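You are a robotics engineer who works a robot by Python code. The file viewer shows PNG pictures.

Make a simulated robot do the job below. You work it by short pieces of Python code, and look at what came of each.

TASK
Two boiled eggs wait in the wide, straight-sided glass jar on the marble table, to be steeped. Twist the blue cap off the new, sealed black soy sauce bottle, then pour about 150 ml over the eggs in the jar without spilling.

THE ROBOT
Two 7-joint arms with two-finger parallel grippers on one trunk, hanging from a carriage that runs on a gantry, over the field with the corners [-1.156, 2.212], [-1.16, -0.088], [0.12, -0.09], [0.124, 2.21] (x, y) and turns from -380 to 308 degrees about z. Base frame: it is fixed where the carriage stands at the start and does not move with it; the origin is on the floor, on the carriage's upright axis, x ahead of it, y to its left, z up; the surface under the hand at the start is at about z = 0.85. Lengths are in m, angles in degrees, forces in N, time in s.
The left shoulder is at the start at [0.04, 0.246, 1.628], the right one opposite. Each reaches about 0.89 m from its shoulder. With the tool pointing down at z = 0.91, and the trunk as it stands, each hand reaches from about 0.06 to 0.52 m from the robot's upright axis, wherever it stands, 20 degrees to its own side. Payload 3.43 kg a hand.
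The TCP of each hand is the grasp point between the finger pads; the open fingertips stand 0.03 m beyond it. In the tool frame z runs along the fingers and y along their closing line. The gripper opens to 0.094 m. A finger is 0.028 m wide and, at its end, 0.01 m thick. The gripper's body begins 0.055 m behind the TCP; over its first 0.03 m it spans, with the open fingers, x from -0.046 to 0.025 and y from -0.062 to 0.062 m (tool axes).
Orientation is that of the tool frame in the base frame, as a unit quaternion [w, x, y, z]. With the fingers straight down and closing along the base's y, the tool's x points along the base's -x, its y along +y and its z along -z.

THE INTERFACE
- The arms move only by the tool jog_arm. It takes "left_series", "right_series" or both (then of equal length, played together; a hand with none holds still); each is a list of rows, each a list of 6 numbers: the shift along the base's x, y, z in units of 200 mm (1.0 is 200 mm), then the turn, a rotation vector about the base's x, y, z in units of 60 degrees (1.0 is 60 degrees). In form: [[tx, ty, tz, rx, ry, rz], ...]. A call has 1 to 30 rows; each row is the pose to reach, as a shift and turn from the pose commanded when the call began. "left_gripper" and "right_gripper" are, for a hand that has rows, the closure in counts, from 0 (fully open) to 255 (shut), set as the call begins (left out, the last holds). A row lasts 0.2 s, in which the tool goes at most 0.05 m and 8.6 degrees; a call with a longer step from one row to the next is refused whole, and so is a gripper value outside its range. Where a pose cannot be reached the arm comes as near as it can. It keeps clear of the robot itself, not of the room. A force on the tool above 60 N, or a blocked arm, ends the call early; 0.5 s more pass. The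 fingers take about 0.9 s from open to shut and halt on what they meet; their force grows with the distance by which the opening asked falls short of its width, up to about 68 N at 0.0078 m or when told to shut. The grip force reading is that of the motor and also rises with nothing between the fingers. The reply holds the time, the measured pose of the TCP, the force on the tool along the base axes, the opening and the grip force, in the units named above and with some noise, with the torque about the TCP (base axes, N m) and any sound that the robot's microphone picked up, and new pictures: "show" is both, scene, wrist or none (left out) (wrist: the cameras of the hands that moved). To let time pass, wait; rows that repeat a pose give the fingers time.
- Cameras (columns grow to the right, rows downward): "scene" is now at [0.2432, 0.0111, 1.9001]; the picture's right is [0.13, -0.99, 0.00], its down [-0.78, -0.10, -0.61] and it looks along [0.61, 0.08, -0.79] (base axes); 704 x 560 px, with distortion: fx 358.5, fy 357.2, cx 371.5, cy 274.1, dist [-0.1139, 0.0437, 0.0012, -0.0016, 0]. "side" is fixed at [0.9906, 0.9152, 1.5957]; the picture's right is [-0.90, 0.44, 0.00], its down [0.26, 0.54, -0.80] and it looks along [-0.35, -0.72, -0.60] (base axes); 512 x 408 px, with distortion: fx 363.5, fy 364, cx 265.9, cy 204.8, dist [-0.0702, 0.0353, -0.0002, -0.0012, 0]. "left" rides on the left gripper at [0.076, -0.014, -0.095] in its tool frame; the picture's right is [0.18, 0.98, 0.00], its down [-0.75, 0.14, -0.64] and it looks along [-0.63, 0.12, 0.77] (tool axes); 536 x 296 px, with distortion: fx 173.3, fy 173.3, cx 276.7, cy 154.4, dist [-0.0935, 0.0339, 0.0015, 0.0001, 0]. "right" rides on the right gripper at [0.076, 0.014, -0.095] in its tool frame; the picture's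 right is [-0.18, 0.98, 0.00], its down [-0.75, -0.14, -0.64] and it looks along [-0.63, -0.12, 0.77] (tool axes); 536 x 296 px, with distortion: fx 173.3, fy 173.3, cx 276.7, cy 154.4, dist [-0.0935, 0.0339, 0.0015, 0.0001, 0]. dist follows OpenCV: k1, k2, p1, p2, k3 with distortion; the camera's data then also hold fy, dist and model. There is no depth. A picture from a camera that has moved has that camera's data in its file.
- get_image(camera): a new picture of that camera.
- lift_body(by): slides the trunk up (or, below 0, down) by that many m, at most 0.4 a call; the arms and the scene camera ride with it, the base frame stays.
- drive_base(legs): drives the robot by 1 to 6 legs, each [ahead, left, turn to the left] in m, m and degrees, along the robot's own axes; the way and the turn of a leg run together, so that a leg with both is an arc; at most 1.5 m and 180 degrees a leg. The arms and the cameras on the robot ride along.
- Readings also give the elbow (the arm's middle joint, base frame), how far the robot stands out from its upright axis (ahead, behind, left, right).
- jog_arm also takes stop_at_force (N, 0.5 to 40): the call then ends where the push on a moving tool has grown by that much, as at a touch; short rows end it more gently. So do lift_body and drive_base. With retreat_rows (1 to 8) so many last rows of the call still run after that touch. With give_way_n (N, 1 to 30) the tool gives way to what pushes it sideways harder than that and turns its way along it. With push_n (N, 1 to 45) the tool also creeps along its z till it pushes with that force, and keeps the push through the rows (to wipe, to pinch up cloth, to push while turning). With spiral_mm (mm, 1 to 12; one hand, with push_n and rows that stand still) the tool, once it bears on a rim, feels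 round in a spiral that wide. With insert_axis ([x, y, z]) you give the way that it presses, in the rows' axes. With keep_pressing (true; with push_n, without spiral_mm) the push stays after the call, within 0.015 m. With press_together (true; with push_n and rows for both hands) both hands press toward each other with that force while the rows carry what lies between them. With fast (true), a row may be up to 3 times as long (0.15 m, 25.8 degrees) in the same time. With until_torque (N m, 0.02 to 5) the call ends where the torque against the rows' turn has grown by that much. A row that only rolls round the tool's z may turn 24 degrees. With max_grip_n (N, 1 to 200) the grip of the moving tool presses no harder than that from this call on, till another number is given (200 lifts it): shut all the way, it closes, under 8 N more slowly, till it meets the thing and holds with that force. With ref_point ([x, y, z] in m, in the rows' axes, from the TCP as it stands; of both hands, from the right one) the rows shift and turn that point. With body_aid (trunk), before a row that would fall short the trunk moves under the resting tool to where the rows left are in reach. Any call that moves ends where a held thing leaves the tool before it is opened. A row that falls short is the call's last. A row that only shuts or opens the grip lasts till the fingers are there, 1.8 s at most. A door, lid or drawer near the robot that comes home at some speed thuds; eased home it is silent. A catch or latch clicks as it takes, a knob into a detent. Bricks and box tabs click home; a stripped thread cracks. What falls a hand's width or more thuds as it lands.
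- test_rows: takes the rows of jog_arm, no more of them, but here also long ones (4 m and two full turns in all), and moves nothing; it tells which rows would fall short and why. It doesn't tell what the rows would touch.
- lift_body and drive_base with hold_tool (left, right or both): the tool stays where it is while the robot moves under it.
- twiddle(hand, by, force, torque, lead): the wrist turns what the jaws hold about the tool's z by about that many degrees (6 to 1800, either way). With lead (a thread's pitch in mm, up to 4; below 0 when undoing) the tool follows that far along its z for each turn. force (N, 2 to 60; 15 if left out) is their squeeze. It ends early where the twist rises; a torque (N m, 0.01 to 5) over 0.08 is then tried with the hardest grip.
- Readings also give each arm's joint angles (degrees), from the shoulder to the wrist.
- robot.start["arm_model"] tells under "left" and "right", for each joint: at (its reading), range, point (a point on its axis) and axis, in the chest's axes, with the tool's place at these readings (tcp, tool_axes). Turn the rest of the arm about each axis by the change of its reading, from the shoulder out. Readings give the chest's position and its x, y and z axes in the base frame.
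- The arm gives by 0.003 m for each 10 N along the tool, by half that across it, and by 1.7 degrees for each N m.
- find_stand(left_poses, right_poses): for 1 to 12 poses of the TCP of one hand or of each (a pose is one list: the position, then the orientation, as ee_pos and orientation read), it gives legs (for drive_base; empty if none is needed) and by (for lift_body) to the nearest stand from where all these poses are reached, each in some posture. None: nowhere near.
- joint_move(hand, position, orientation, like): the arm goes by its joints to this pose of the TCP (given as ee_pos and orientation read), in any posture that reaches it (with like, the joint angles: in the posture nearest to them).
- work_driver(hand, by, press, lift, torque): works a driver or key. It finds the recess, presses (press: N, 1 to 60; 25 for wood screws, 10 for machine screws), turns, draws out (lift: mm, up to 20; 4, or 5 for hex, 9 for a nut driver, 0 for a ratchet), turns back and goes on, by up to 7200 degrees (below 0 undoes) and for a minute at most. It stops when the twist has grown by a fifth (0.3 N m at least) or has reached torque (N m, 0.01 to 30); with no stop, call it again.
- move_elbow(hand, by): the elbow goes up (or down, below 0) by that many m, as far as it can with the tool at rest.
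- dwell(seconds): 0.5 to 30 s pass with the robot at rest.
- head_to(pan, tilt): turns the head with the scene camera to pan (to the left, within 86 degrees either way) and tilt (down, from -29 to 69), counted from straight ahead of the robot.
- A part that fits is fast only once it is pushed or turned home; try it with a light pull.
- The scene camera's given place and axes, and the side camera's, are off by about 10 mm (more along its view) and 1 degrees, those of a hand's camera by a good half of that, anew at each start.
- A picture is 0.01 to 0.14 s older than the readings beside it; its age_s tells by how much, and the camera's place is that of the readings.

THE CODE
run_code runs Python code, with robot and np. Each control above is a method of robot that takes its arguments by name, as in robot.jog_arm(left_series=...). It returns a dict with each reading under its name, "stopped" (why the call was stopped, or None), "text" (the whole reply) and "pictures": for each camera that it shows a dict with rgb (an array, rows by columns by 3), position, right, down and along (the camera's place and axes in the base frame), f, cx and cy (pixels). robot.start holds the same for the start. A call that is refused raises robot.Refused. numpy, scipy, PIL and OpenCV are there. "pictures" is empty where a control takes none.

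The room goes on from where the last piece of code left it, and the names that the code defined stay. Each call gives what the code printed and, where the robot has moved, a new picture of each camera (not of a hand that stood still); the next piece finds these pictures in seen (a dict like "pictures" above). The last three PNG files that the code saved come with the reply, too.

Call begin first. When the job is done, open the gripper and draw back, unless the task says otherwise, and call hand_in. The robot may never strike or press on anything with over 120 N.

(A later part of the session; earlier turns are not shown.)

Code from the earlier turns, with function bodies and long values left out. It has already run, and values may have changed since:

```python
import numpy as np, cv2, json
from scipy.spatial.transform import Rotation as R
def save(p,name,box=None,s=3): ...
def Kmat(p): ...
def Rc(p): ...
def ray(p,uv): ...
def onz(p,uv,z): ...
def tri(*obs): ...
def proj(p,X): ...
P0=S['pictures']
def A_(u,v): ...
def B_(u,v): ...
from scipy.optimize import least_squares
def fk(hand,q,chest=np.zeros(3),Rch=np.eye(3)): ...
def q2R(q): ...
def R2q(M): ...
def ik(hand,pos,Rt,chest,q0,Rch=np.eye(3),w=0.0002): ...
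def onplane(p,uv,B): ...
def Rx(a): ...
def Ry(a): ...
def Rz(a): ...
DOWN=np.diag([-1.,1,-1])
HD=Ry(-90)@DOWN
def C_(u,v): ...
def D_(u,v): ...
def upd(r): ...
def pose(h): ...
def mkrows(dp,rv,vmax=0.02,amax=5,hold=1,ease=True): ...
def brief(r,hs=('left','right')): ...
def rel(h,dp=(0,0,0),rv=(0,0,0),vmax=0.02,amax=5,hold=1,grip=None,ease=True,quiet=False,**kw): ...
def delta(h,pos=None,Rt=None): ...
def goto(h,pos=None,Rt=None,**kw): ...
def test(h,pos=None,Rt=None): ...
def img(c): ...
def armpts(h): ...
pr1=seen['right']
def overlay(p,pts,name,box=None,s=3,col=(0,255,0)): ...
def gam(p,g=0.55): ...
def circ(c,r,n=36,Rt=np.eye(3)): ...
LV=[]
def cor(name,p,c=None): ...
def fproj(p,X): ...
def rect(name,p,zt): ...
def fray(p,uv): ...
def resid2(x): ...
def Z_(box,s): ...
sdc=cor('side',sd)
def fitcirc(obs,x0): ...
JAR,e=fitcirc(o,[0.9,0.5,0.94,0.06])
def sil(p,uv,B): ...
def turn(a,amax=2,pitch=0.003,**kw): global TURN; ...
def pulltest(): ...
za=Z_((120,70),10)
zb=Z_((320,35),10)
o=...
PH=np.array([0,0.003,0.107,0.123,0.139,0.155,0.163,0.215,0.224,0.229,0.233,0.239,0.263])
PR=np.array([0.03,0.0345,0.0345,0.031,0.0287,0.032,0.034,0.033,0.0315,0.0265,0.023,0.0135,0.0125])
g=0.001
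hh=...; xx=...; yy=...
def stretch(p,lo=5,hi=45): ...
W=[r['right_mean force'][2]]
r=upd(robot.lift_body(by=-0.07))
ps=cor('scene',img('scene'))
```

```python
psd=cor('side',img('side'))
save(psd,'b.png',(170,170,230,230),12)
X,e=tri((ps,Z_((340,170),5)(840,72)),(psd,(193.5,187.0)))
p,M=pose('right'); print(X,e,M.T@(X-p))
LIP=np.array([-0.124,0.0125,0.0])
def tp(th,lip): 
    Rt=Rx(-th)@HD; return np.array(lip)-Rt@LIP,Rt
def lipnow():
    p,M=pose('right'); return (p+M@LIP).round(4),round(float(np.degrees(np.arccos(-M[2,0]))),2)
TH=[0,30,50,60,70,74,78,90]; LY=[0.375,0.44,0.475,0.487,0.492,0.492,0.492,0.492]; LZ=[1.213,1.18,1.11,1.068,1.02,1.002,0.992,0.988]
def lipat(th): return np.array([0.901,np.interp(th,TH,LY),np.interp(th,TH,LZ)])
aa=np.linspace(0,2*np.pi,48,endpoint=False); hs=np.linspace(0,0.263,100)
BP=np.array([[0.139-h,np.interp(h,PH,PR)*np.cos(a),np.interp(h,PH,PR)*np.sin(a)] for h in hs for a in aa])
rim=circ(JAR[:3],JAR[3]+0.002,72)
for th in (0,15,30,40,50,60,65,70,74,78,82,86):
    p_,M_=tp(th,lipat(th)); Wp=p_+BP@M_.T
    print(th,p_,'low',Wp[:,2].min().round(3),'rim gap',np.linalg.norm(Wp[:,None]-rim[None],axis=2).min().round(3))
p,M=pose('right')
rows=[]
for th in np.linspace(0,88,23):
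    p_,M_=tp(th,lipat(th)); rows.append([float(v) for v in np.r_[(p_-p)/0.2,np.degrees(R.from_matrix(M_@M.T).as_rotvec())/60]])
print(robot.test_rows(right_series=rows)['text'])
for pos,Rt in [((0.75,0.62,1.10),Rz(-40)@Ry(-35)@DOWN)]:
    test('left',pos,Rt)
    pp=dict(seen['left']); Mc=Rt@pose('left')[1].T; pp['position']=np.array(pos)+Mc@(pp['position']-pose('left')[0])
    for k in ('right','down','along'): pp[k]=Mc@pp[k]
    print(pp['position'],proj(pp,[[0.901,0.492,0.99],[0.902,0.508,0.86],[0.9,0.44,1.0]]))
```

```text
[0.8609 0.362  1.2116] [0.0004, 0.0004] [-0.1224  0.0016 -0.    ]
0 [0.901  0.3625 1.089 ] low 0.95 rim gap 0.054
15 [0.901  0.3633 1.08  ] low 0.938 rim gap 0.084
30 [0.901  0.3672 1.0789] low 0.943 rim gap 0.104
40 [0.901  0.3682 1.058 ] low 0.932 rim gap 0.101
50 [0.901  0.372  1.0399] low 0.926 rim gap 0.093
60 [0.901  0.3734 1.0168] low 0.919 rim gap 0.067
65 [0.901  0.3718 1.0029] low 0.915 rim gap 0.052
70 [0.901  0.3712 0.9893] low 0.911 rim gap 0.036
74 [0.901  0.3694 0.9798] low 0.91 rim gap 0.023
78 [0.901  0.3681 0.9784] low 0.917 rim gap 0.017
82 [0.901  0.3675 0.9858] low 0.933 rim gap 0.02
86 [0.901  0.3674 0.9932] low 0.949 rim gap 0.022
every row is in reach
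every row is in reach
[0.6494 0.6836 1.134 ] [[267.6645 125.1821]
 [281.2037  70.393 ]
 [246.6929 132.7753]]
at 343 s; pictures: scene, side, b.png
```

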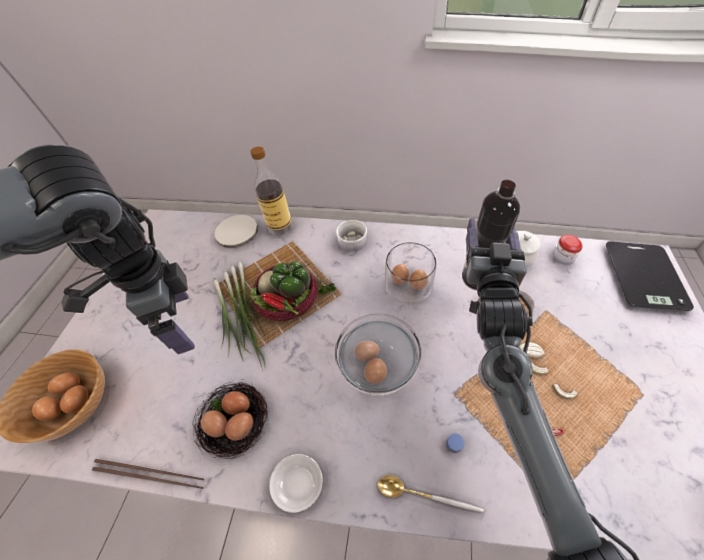

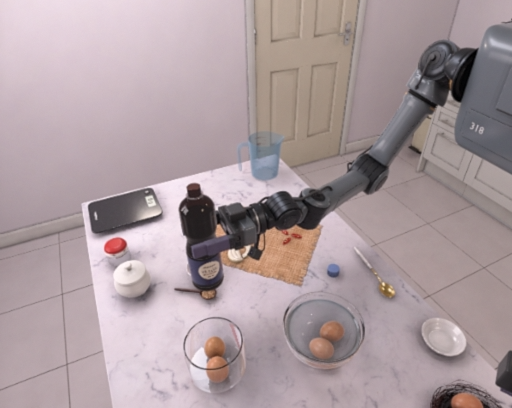

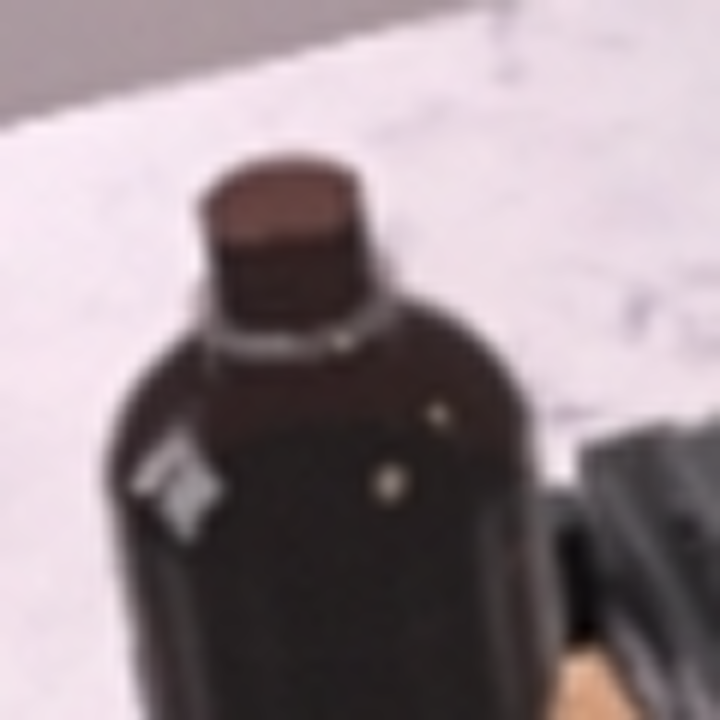

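```python
LIP=np.array([-0.123,0.0135,0.0])
r=goto('left',(0.77,0.63,1.11),Rz(-40)@Ry(-35)@DOWN,hold=2)
r=goto('right',*tp(0,lipat(0)),vmax=0.008)
def tiltrows(ths):
    p,M=pose('right'); rows=[]
    for th in ths:
        p_,M_=tp(th,lipat(th)); rows.append([float(v) for v in np.r_[(p_-p)/0.2,np.degrees(R.from_matrix(M_@M.T).as_rotvec())/60]])
    return rows
def sm(a,b,n):
    s=np.arange(1,n+1)/n; return list(a+(b-a)*(3*s*s-2*s**3))
r=upd(robot.jog_arm(right_series=tiltrows(sm(0,50,28)+[50,50]))); brief(r,('right',)); print(lipnow(),armpts('right')[3:6])
r=upd(robot.dwell(seconds=30)); print(r['right_mean force'],r['right_moment'])
def three(name):
    a=img('left')['rgb'][20:190,190:370]; b=img('side')['rgb'][230:400,130:310]; c=img('scene')['rgb'][170:340,350:530]
    save(np.hstack([a,b,c]),name,None,3)
three('a.png')
```

```text
left [0.7701, 0.6282, 1.1081] [0.284, 0.325, 0.896, -0.103] F [0.08, -0.01, -0.16] M [-0.01, -0.03, 0.03] op 0.0939 0.0 q [103.1, 33.6, -109.2, 87.4, -44.7, 1.7, 107.6] elb [0.4497, 0.9247, 1.3752]
  >> left joints allow a turn about the tool's z of: [300.0, -80.0]
right [0.9012, 0.3614, 1.0902] [0.708, 0.001, 0.706, -0.001] F [0.6, 0.4, -8.0] M [0.0, 0.02, -0.01] op 0.0649 39.3 q [33.6, 2.5, -22.6, 69.5, 17.7, -14.0, 10.4] elb [0.3679, 0.27, 1.0535]
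  >> right joints allow a turn about the tool's z of: [80.0, -300.0]
right [0.9023, 0.3706, 1.0415] [0.641, -0.298, 0.642, -0.296] F [-0.02, -0.33, -8.16] M [0.25, 0.01, -0.01] op 0.0649 39.7 q [38.5, 8.7, -41.7, 60.1, 27.0, -12.1, -21.7] elb [0.3845, 0.2384, 1.0677]
  >> right joints allow a turn about the tool's z of: [130.0, -250.0]
(array([0.9023, 0.4731, 1.1108]), 49.69) [[0.3818 0.241  1.0669]
 [0.6348 0.3649 1.0253]
 [0.7113 0.3727 1.0396]]
[0.01, -0.04, -7.85] [0.27, 0.02, 0.01]
at 387 s; pictures: scene, right, left, side, a.png
```

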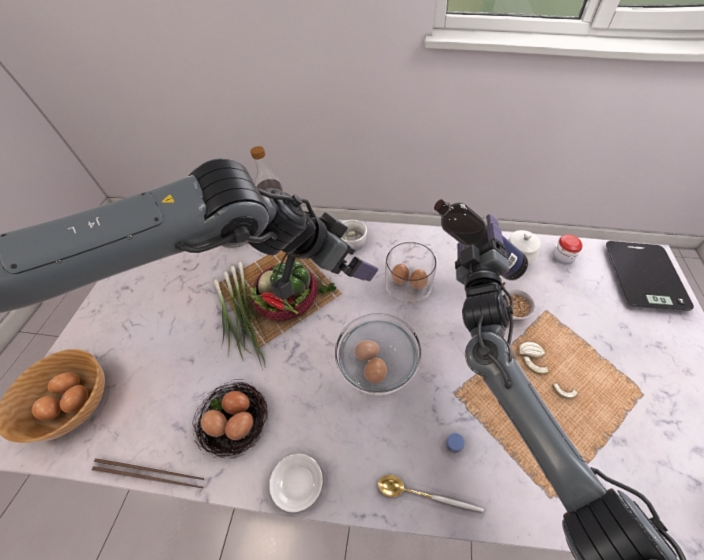

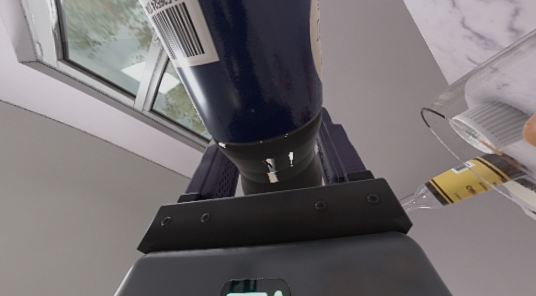

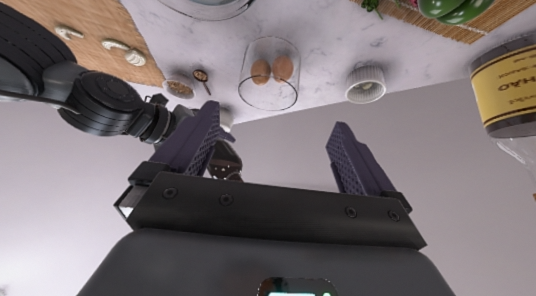

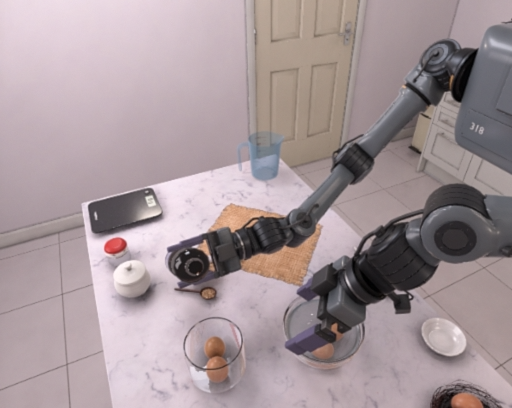

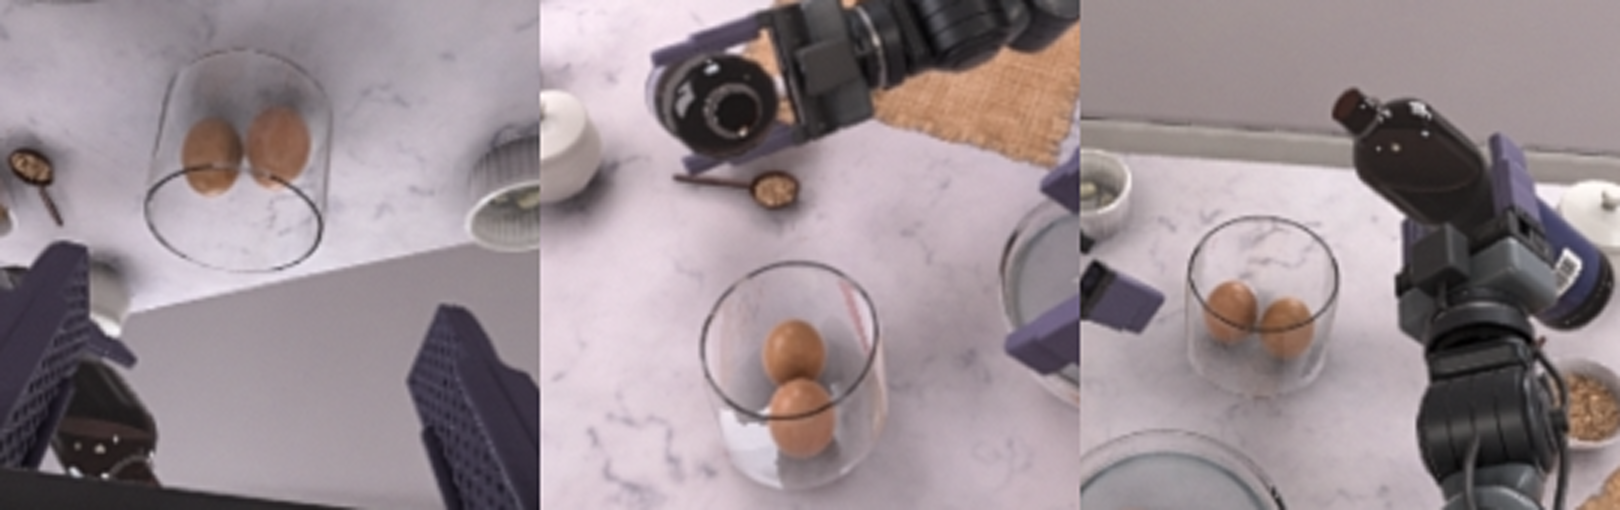

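```python
r=upd(robot.jog_arm(right_series=tiltrows(sm(50,66,18)+[66]*8))); brief(r,('right',)); print(lipnow())
three('a.png')
if r['right_mean force'][2]<-7.5:
    r=upd(robot.jog_arm(right_series=tiltrows(sm(66,70,10)+[70]*10))); brief(r,('right',)); print(lipnow(),armpts('right')[3:6])
    three('b.png')
    overlay(cor('scene',img('scene')),[lipnow()[0],[0.901,0.492,0.944],[0.901,0.492,0.90]],'c.png',(370,200,550,350),6)
```

```text
right [0.9009, 0.3726, 1.0003] [0.594, -0.385, 0.593, -0.385] F [0.16, -0.07, -7.72] M [0.27, -0.01, 0.02] op 0.0649 40.0 q [40.0, 8.0, -48.2, 51.9, 30.8, -8.0, -31.1] elb [0.3893, 0.2419, 1.0727]
  >> right joints allow a turn about the tool's z of: [160.0, -230.0]
(array([0.9008, 0.4904, 1.0381]), 65.94)
right [0.8995, 0.3733, 0.9913] [0.579, -0.407, 0.579, -0.405] F [-0.03, -0.25, -7.79] M [0.26, 0.05, -0.01] op 0.0649 39.6 q [40.4, 7.9, -49.7, 49.9, 31.5, -7.3, -33.4] elb [0.3903, 0.2471, 1.0714]
  >> right joints allow a turn about the tool's z of: [160.0, -230.0]
(array([0.8993, 0.4935, 1.0205]), 70.08) [[0.3883 0.2487 1.072 ]
 [0.6314 0.3671 0.9829]
 [0.709  0.373  0.9908]]
at 396 s; pictures: scene, right, side, a.png, b.png, c.png
```

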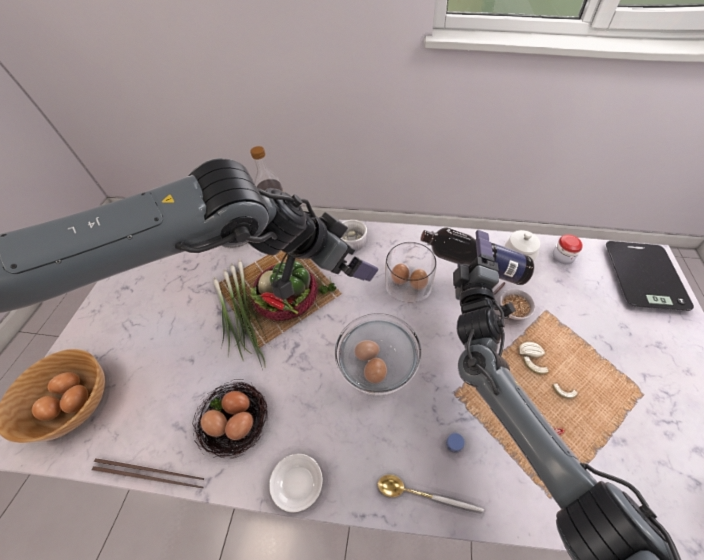

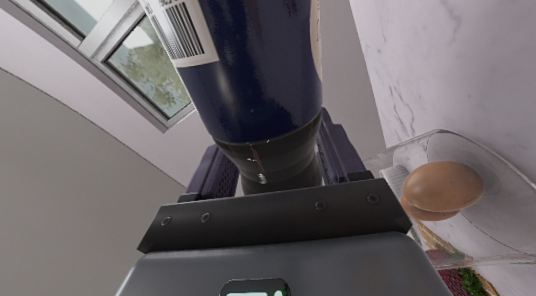

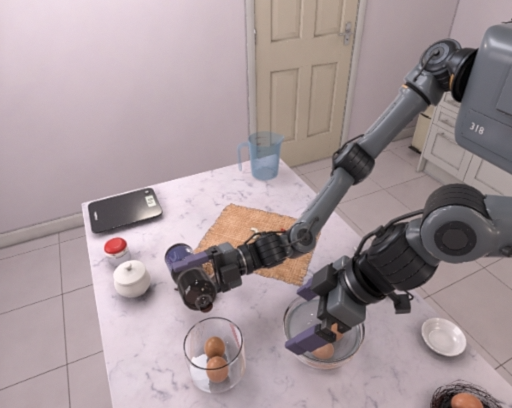

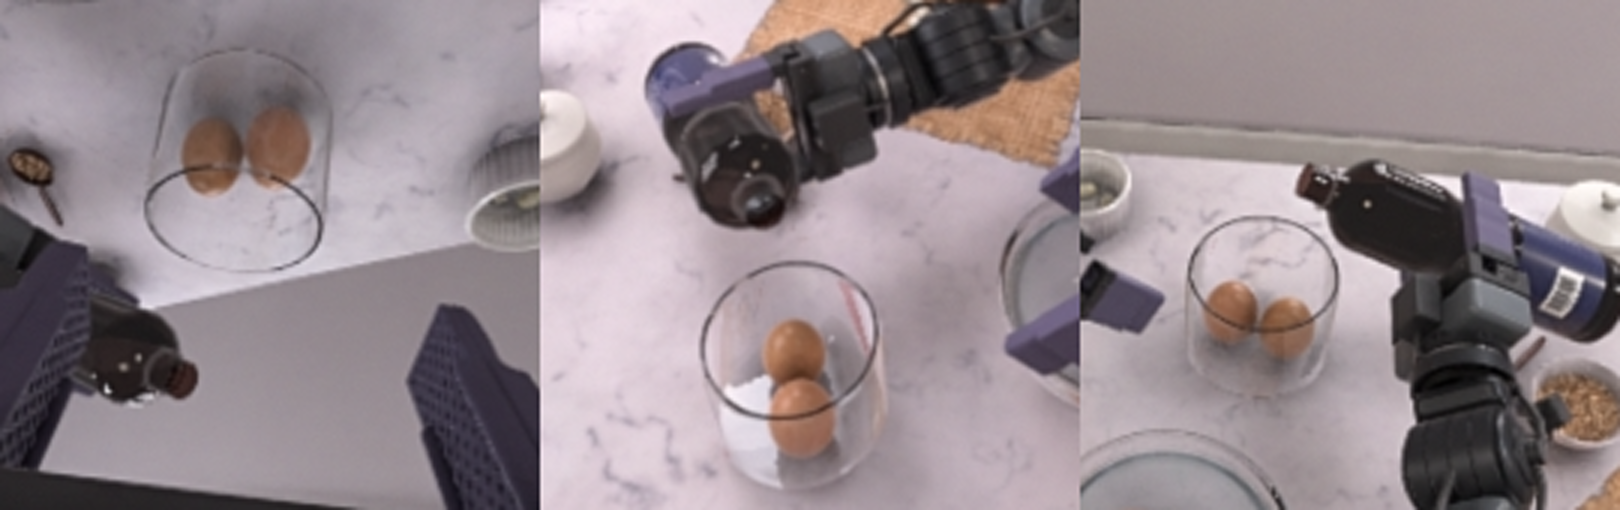

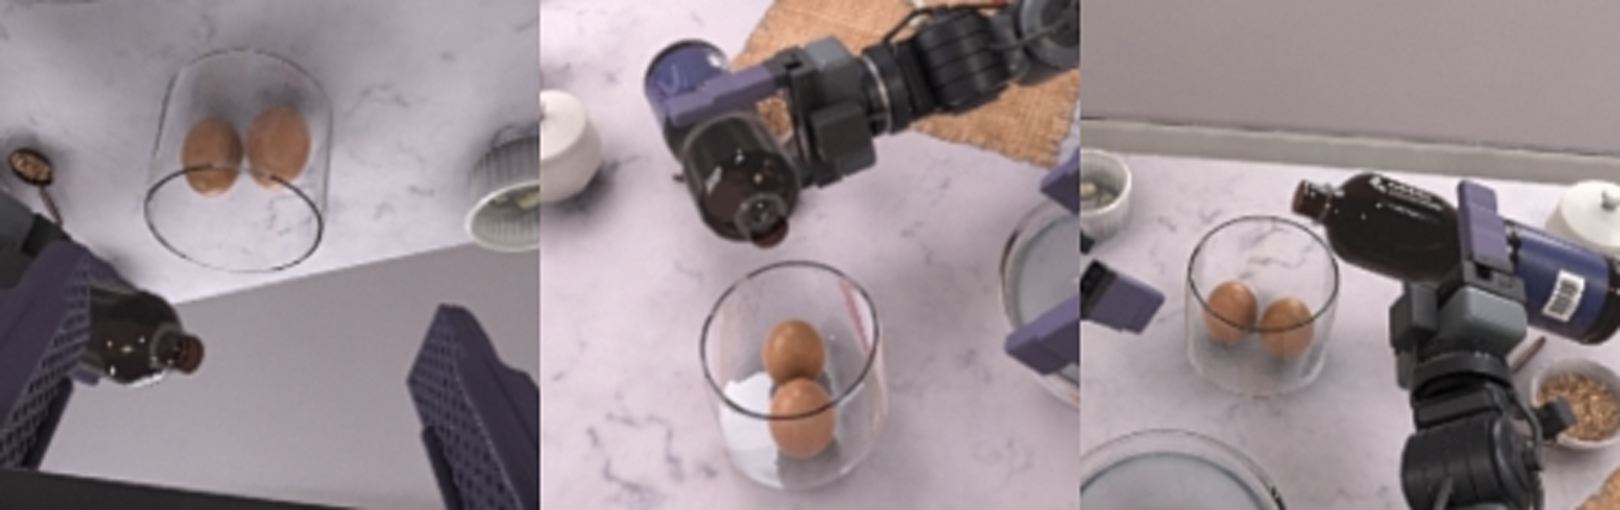

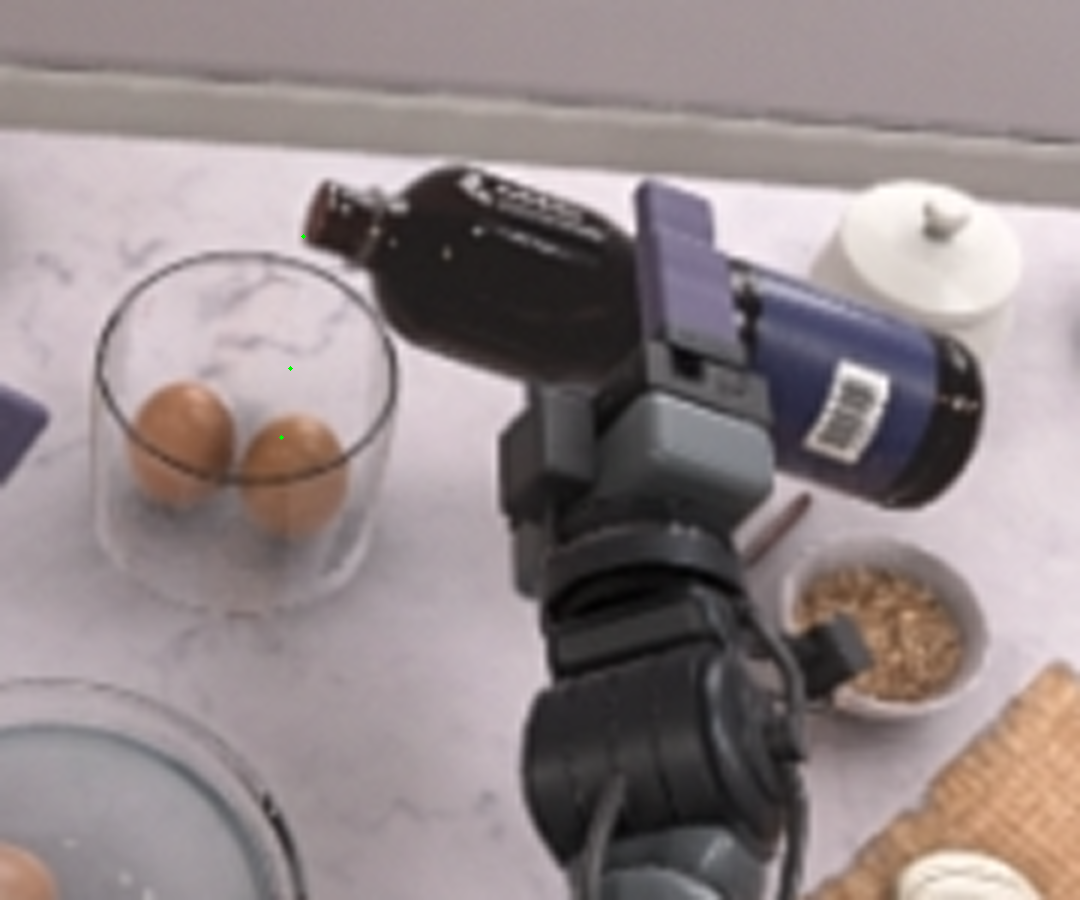

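```python
FR=[]
def grab():
    a=img('left')['rgb'][20:170,200:350]; b=img('side')['rgb'][255:405,140:290]; return np.vstack([a,b])
cur=70
def step(th,n,hold):
    global cur
    r=upd(robot.jog_arm(right_series=tiltrows(sm(cur,th,n)+[th]*hold))); cur=th
    print(r['clock'],th,lipnow(),r.get('right_mean force'),r['right_moment'],r['stopped'],[l for l in r['text'].split('\n') if 'sound' in l or 'reach' in l]); return r
for th,n,h in ((75,8,4),(77,3,5),(79,3,6)):
    r=step(th,n,h); FR.append(grab())
    if r['right_mean force'][2]>-7.3 or r['stopped']: break
r=step(70,5,3); FR.append(grab())
r=upd(robot.dwell(seconds=20)); print(r['right_mean force'])
save(np.hstack(FR),'a.png',None,3)
three('b.png')
```

```text
398.4 75 (array([0.9013, 0.4918, 0.999 ]), 74.94) [-0.02, 0.17, -8.0] [0.27, -0.04, 0.0] None []
400.1 77 (array([0.9016, 0.4917, 0.9938]), 77.26) [0.18, -0.15, -7.6] [0.26, -0.02, 0.02] None []
402.0 79 (array([0.9004, 0.4918, 0.9925]), 78.99) [0.11, 0.18, -7.6] [0.27, -0.02, 0.0] None []
403.7 70 (array([0.901 , 0.4901, 1.0199]), 70.19) [-0.06, -0.15, -7.31] [0.3, 0.0, 0.01] None []
[-0.01, -0.03, -7.54]
at 424 s; pictures: scene, side, a.png, b.png
```

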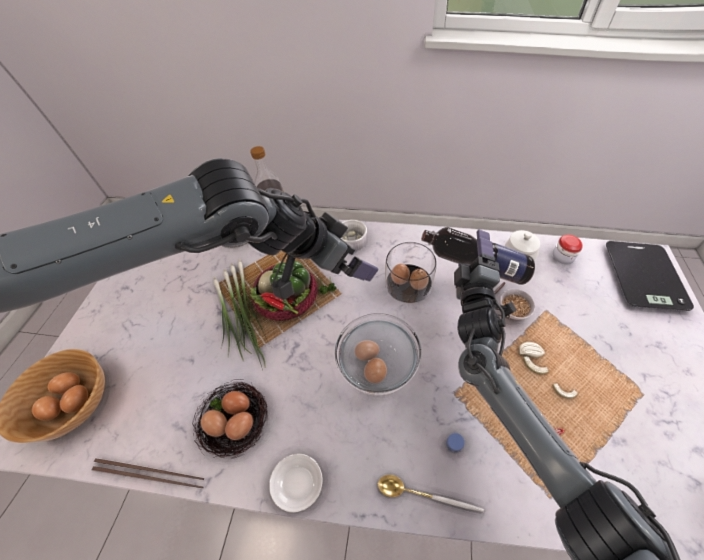

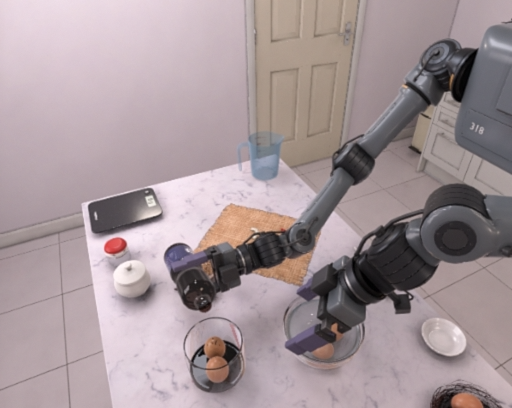

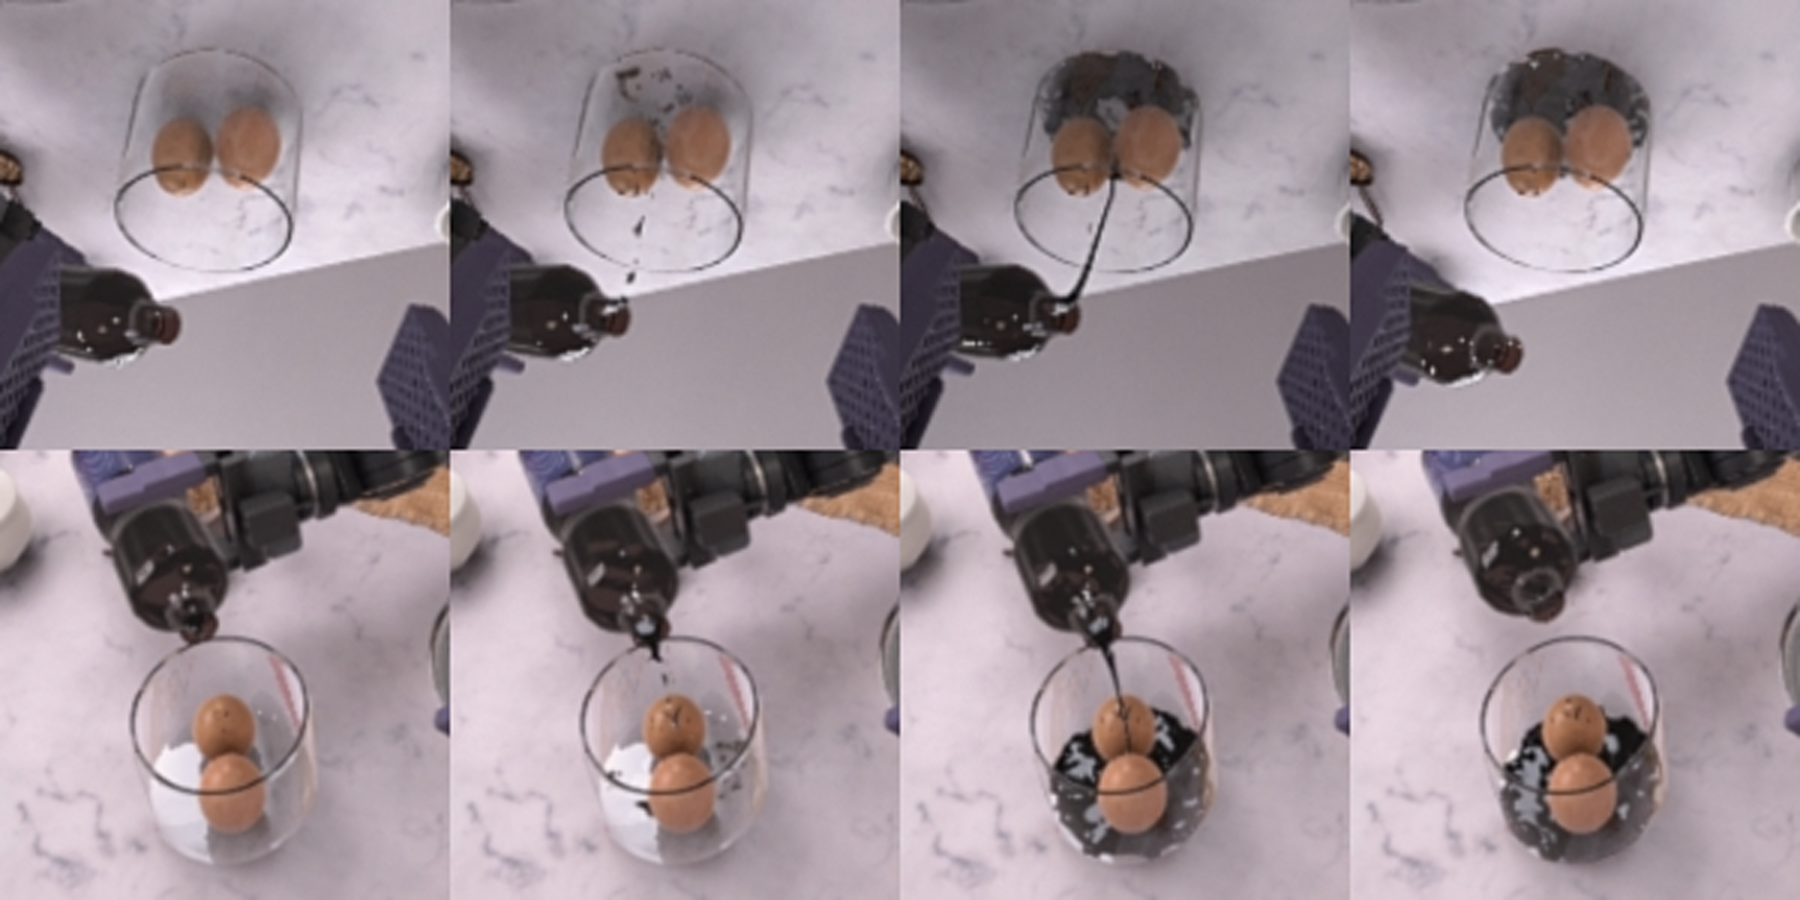

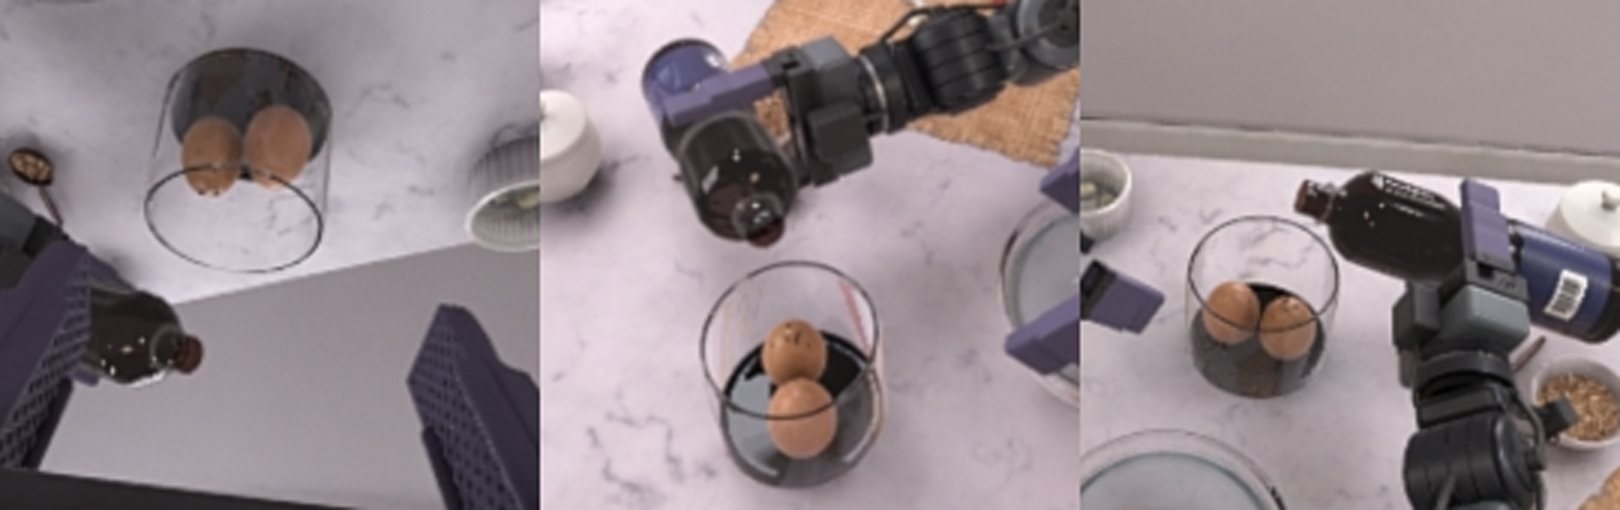

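```python
FR=[]
for th,n,h in ((79.5,10,6),(80.5,2,8),(81.2,2,8),(81.7,2,8),(82,2,8)):
    r=step(th,n,h); FR.append(grab())
    if r['right_mean force'][2]>-6.75 or r['stopped']: break
r=step(70,6,3)
r=upd(robot.dwell(seconds=3))
r=upd(robot.dwell(seconds=30)); print(r['right_mean force'])
save(np.hstack(FR),'a.png',None,2.5)
three('b.png')
```

```text
427.0 79.5 (array([0.9015, 0.4941, 0.9908]), 79.22) [0.28, -0.02, -7.6] [0.27, 0.02, 0.0] None []
429.2 80.5 (array([0.9003, 0.4921, 0.9903]), 80.65) [0.03, -0.02, -7.4] [0.25, 0.02, 0.02] None []
431.3 81.2 (array([0.9004, 0.4919, 0.9922]), 81.17) [0.05, -0.15, -7.13] [0.29, 0.0, 0.01] None []
433.4 81.7 (array([0.901 , 0.4925, 0.9909]), 81.8) [0.01, 0.06, -6.67] [0.29, -0.03, 0.02] None []
435.3 70 (array([0.9011, 0.4925, 1.0175]), 70.37) [-0.06, 0.18, -6.58] [0.3, 0.01, 0.0] None []
[0.01, 0.04, -6.79]
at 468 s; pictures: scene, side, a.png, b.png
```

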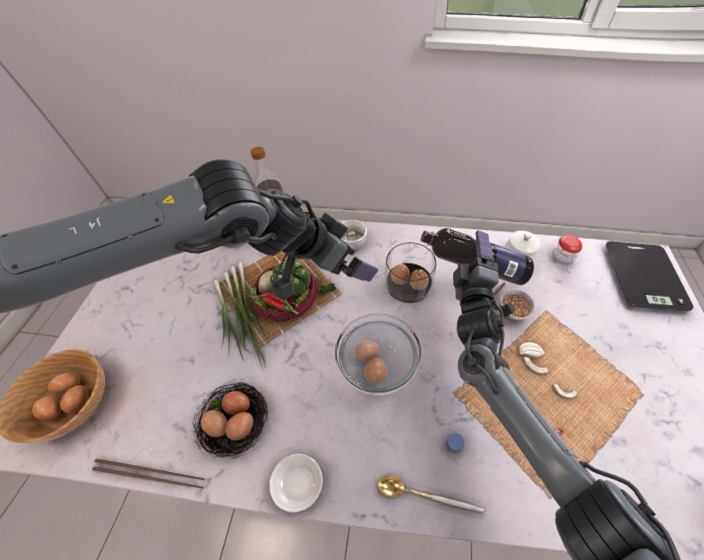

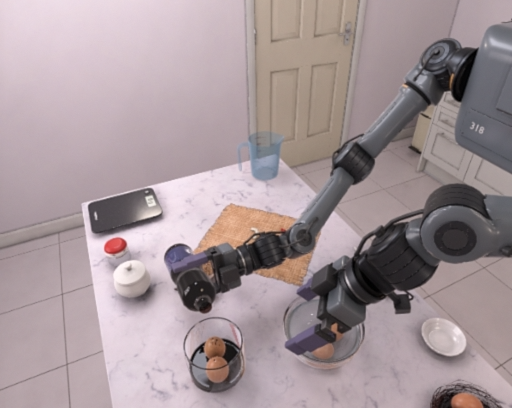

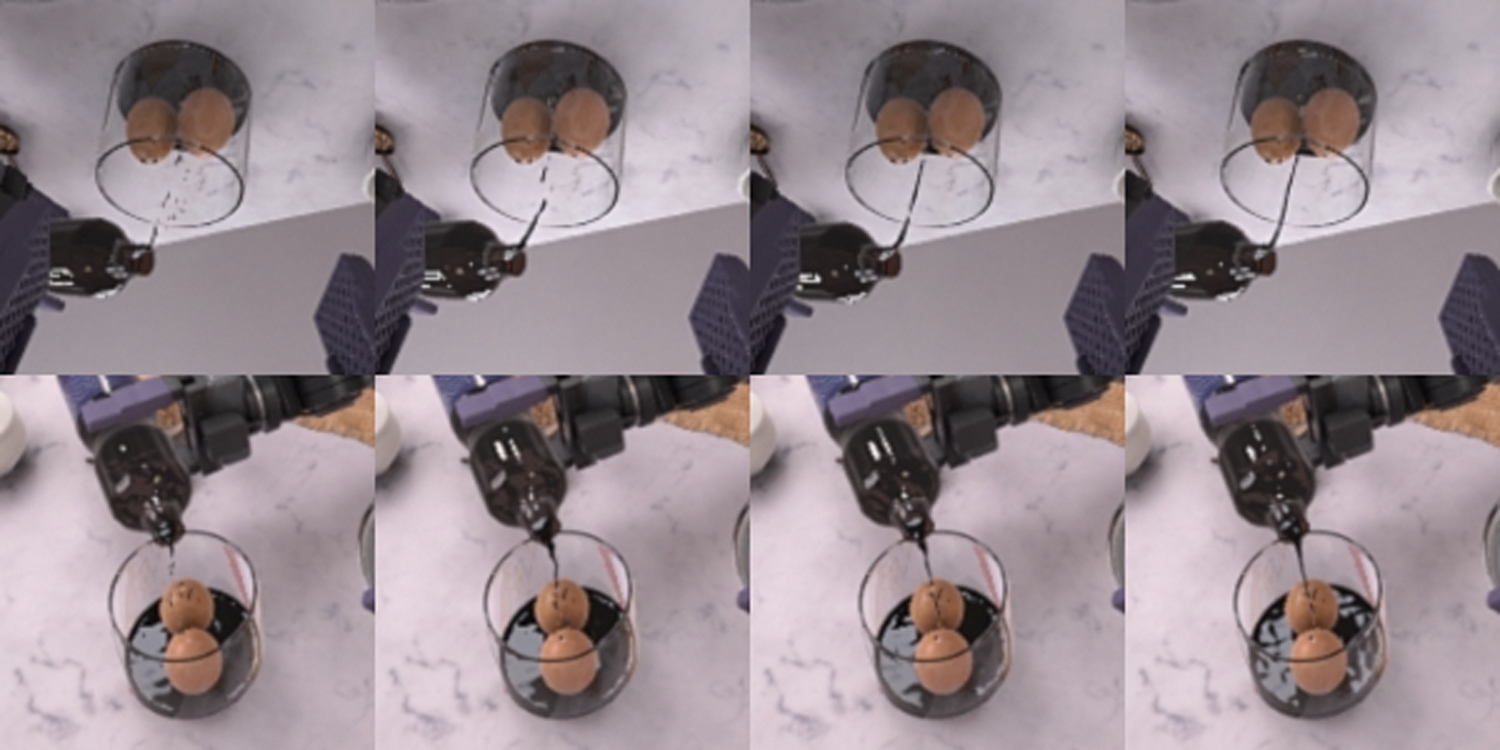

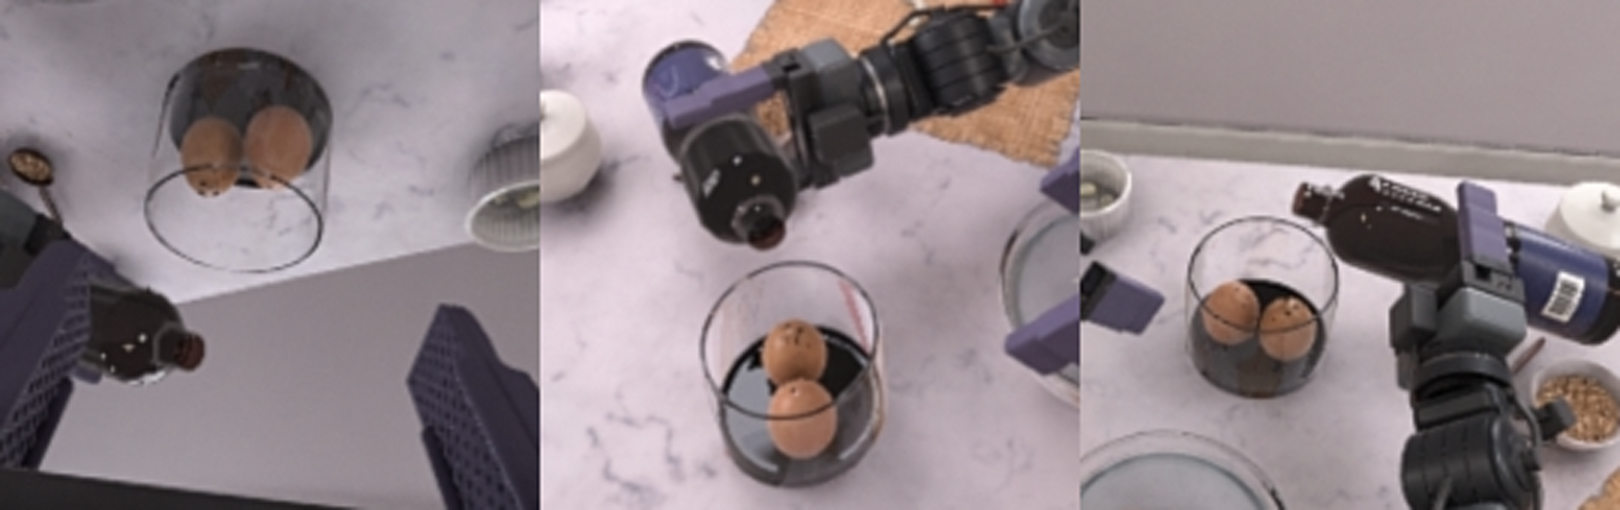

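```python
prA=img('right'); plA=img('left'); psA=img('scene'); pdA=img('side')
FR=[]
for th,n,h in ((81.8,10,6),(82.4,2,8),(82.8,2,6)):
    r=step(th,n,h); FR.append(grab())
    if r['right_mean force'][2]>-6.3 or r['stopped']: break
r=step(70,6,3)
r=upd(robot.dwell(seconds=3))
r=upd(robot.dwell(seconds=30)); print(r['right_mean force'])
save(np.hstack(FR),'a.png',None,2.5)
prB=img('right')
save(np.hstack([prA['rgb'][110:296,370:536],prB['rgb'][110:296,370:536]]),'b.png',None,5)
```

```text
471.6 81.8 (array([0.9004, 0.4921, 0.9942]), 81.4) [-0.01, -0.28, -6.59] [0.27, -0.02, 0.0] None []
473.7 82.4 (array([0.9025, 0.4907, 0.9898]), 82.55) [-0.08, 0.1, -6.56] [0.23, 0.02, -0.01] None []
475.4 82.8 (array([0.901 , 0.4927, 0.9903]), 82.55) [-0.04, 0.04, -6.52] [0.26, 0.0, -0.01] None []
477.3 70 (array([0.9007, 0.4921, 1.0207]), 70.13) [-0.26, 0.09, -6.37] [0.27, -0.02, -0.01] None []
[0.02, -0.04, -6.49]
at 510 s; pictures: scene, side, a.png, b.png
```

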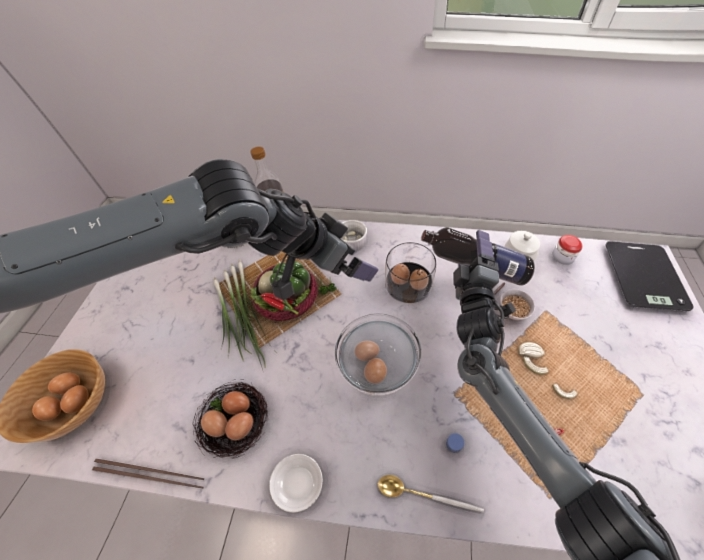

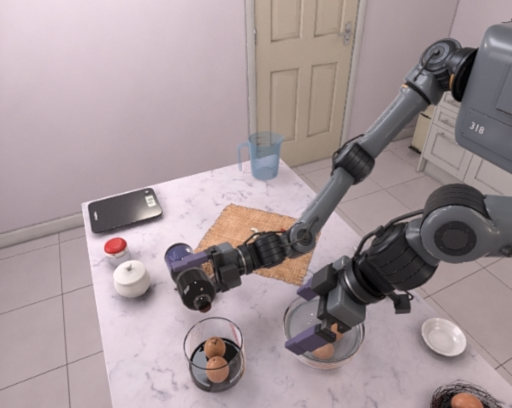

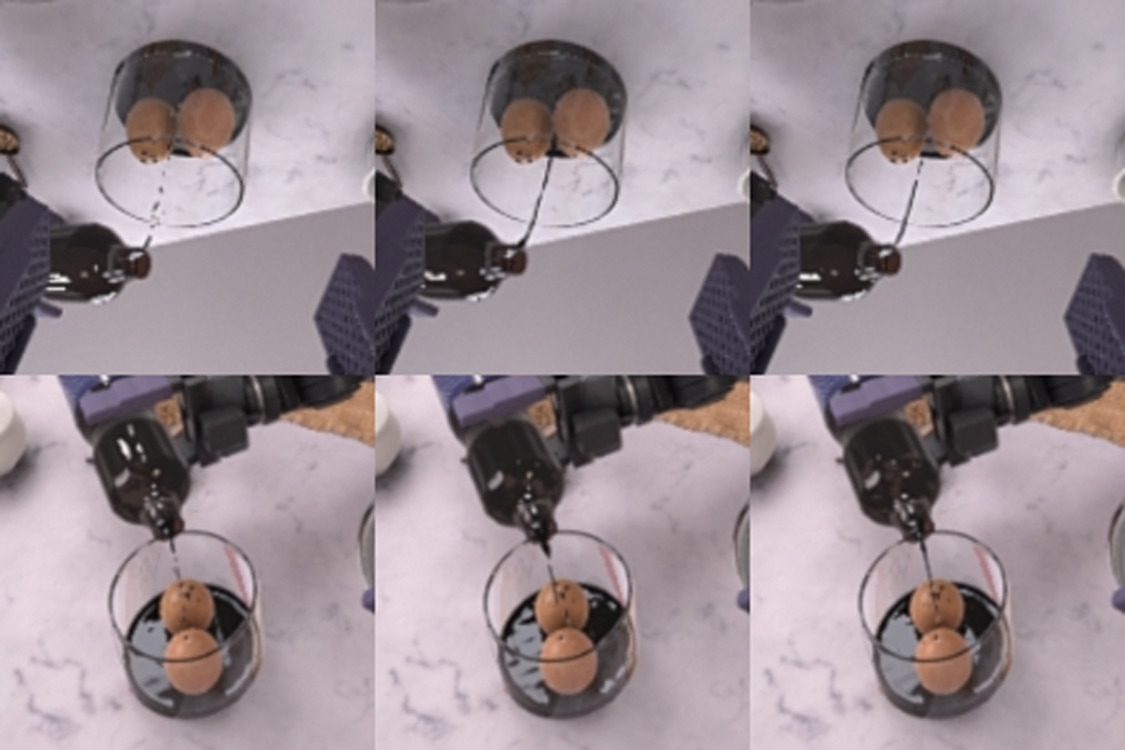

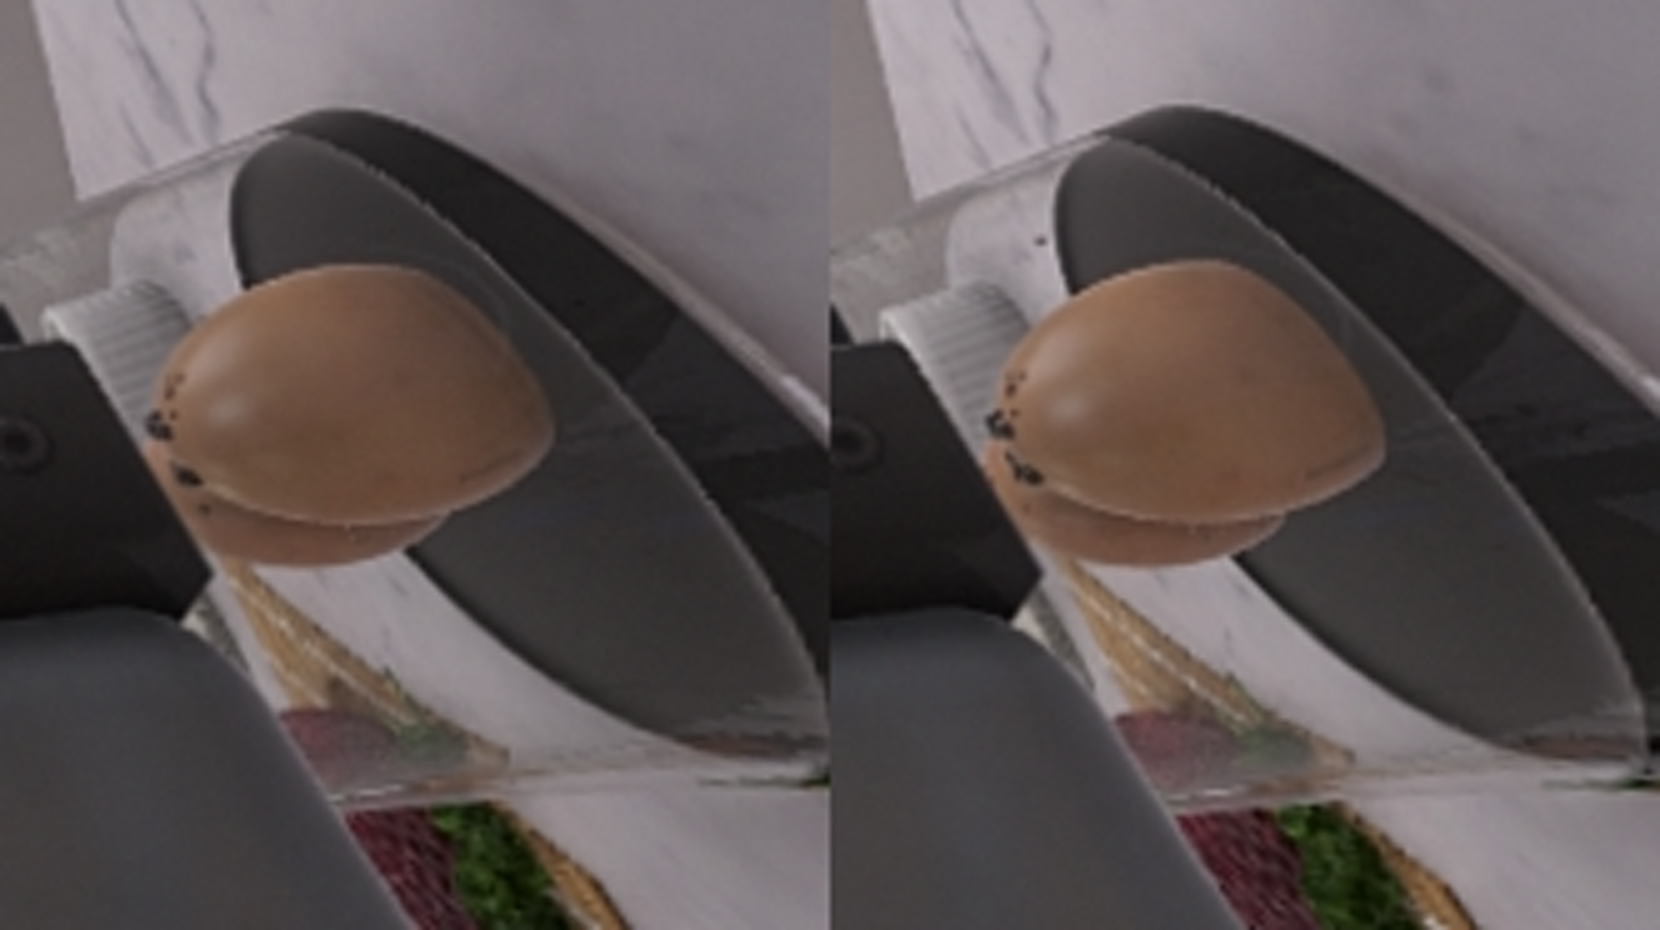

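```python
zB=lambda u,v:Z_((370,110),5)(u-830,v); zA=Z_((370,110),5)
pB=cor('right',prB); pA=cor('right',prA)
def fitfix(p,uvs,rr,x0):
    f=lambda x:np.array([np.linalg.norm(onz(p,uv,x[2])[:2]-x[:2])-rr for uv in uvs])
    s=least_squares(f,x0,x_scale=0.01); return s.x,s.fun.std().round(4)
topB=[zB(*u) for u in [(1057,210),(1075,158),(1063,275),(1260,585),(1400,695),(1520,755),(1110,138),(1215,185),(1350,305),(1470,440),(1570,570),(1630,690)]]
topA=[zA(*u) for u in [(232,210),(255,155),(240,275),(430,580),(570,685),(700,752),(290,134),(385,172),(520,285),(650,430),(750,560),(815,670)]]
botB=[zB(*u) for u in [(1180,107),(1290,138),(1400,205),(1520,298),(1650,400)]]
botA=[zA(*u) for u in [(345,110),(460,142),(570,210),(690,302),(820,405)]]
for rr in (0.054,0.055,0.056):
    a=fitfix(pA,topA,rr,[0.9,0.5,0.87]);b=fitfix(pB,topB,rr,[0.9,0.5,0.87]); print(rr,a,b)
    for p_,c,bot in ((pA,a[0],botA),(pB,b[0],botB)):
        zs=[]
        for uv in bot[1:]:
            o,d=ray(p_,uv); A=d[:2]@d[:2];Bq=2*(o[:2]-c[:2])@d[:2];C=(o[:2]-c[:2])@(o[:2]-c[:2])-rr*rr; D=Bq*Bq-4*A*C
            if D>0: zs.append((o+d*(-Bq-np.sqrt(D))/(2*A))[2])
        print('   depth',(c[2]-np.array(zs)).round(4))
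save(img('side'),'a.png',(165,290,265,405),9)
save(img('scene'),'b.png',(370,215,460,320),9)
```

```text
0.054 (array([0.8998, 0.4944, 0.8683]), np.float64(0.0009)) (array([0.8975, 0.4949, 0.8703]), np.float64(0.0008))
   depth [0.0114 0.011  0.0111 0.0123]
   depth [0.0137 0.0131 0.0129 0.014 ]
0.055 (array([0.9016, 0.4979, 0.8669]), np.float64(0.001)) (array([0.8993, 0.4985, 0.8689]), np.float64(0.0008))
   depth [0.0116 0.0112 0.0113 0.0125]
   depth [0.014  0.0133 0.0132 0.0143]
0.056 (array([0.9033, 0.5015, 0.8654]), np.float64(0.001)) (array([0.9011, 0.502 , 0.8675]), np.float64(0.0009))
   depth [0.0118 0.0114 0.0116 0.0127]
   depth [0.0142 0.0135 0.0134 0.0145]
at 510 s; pictures: a.png, b.png
```

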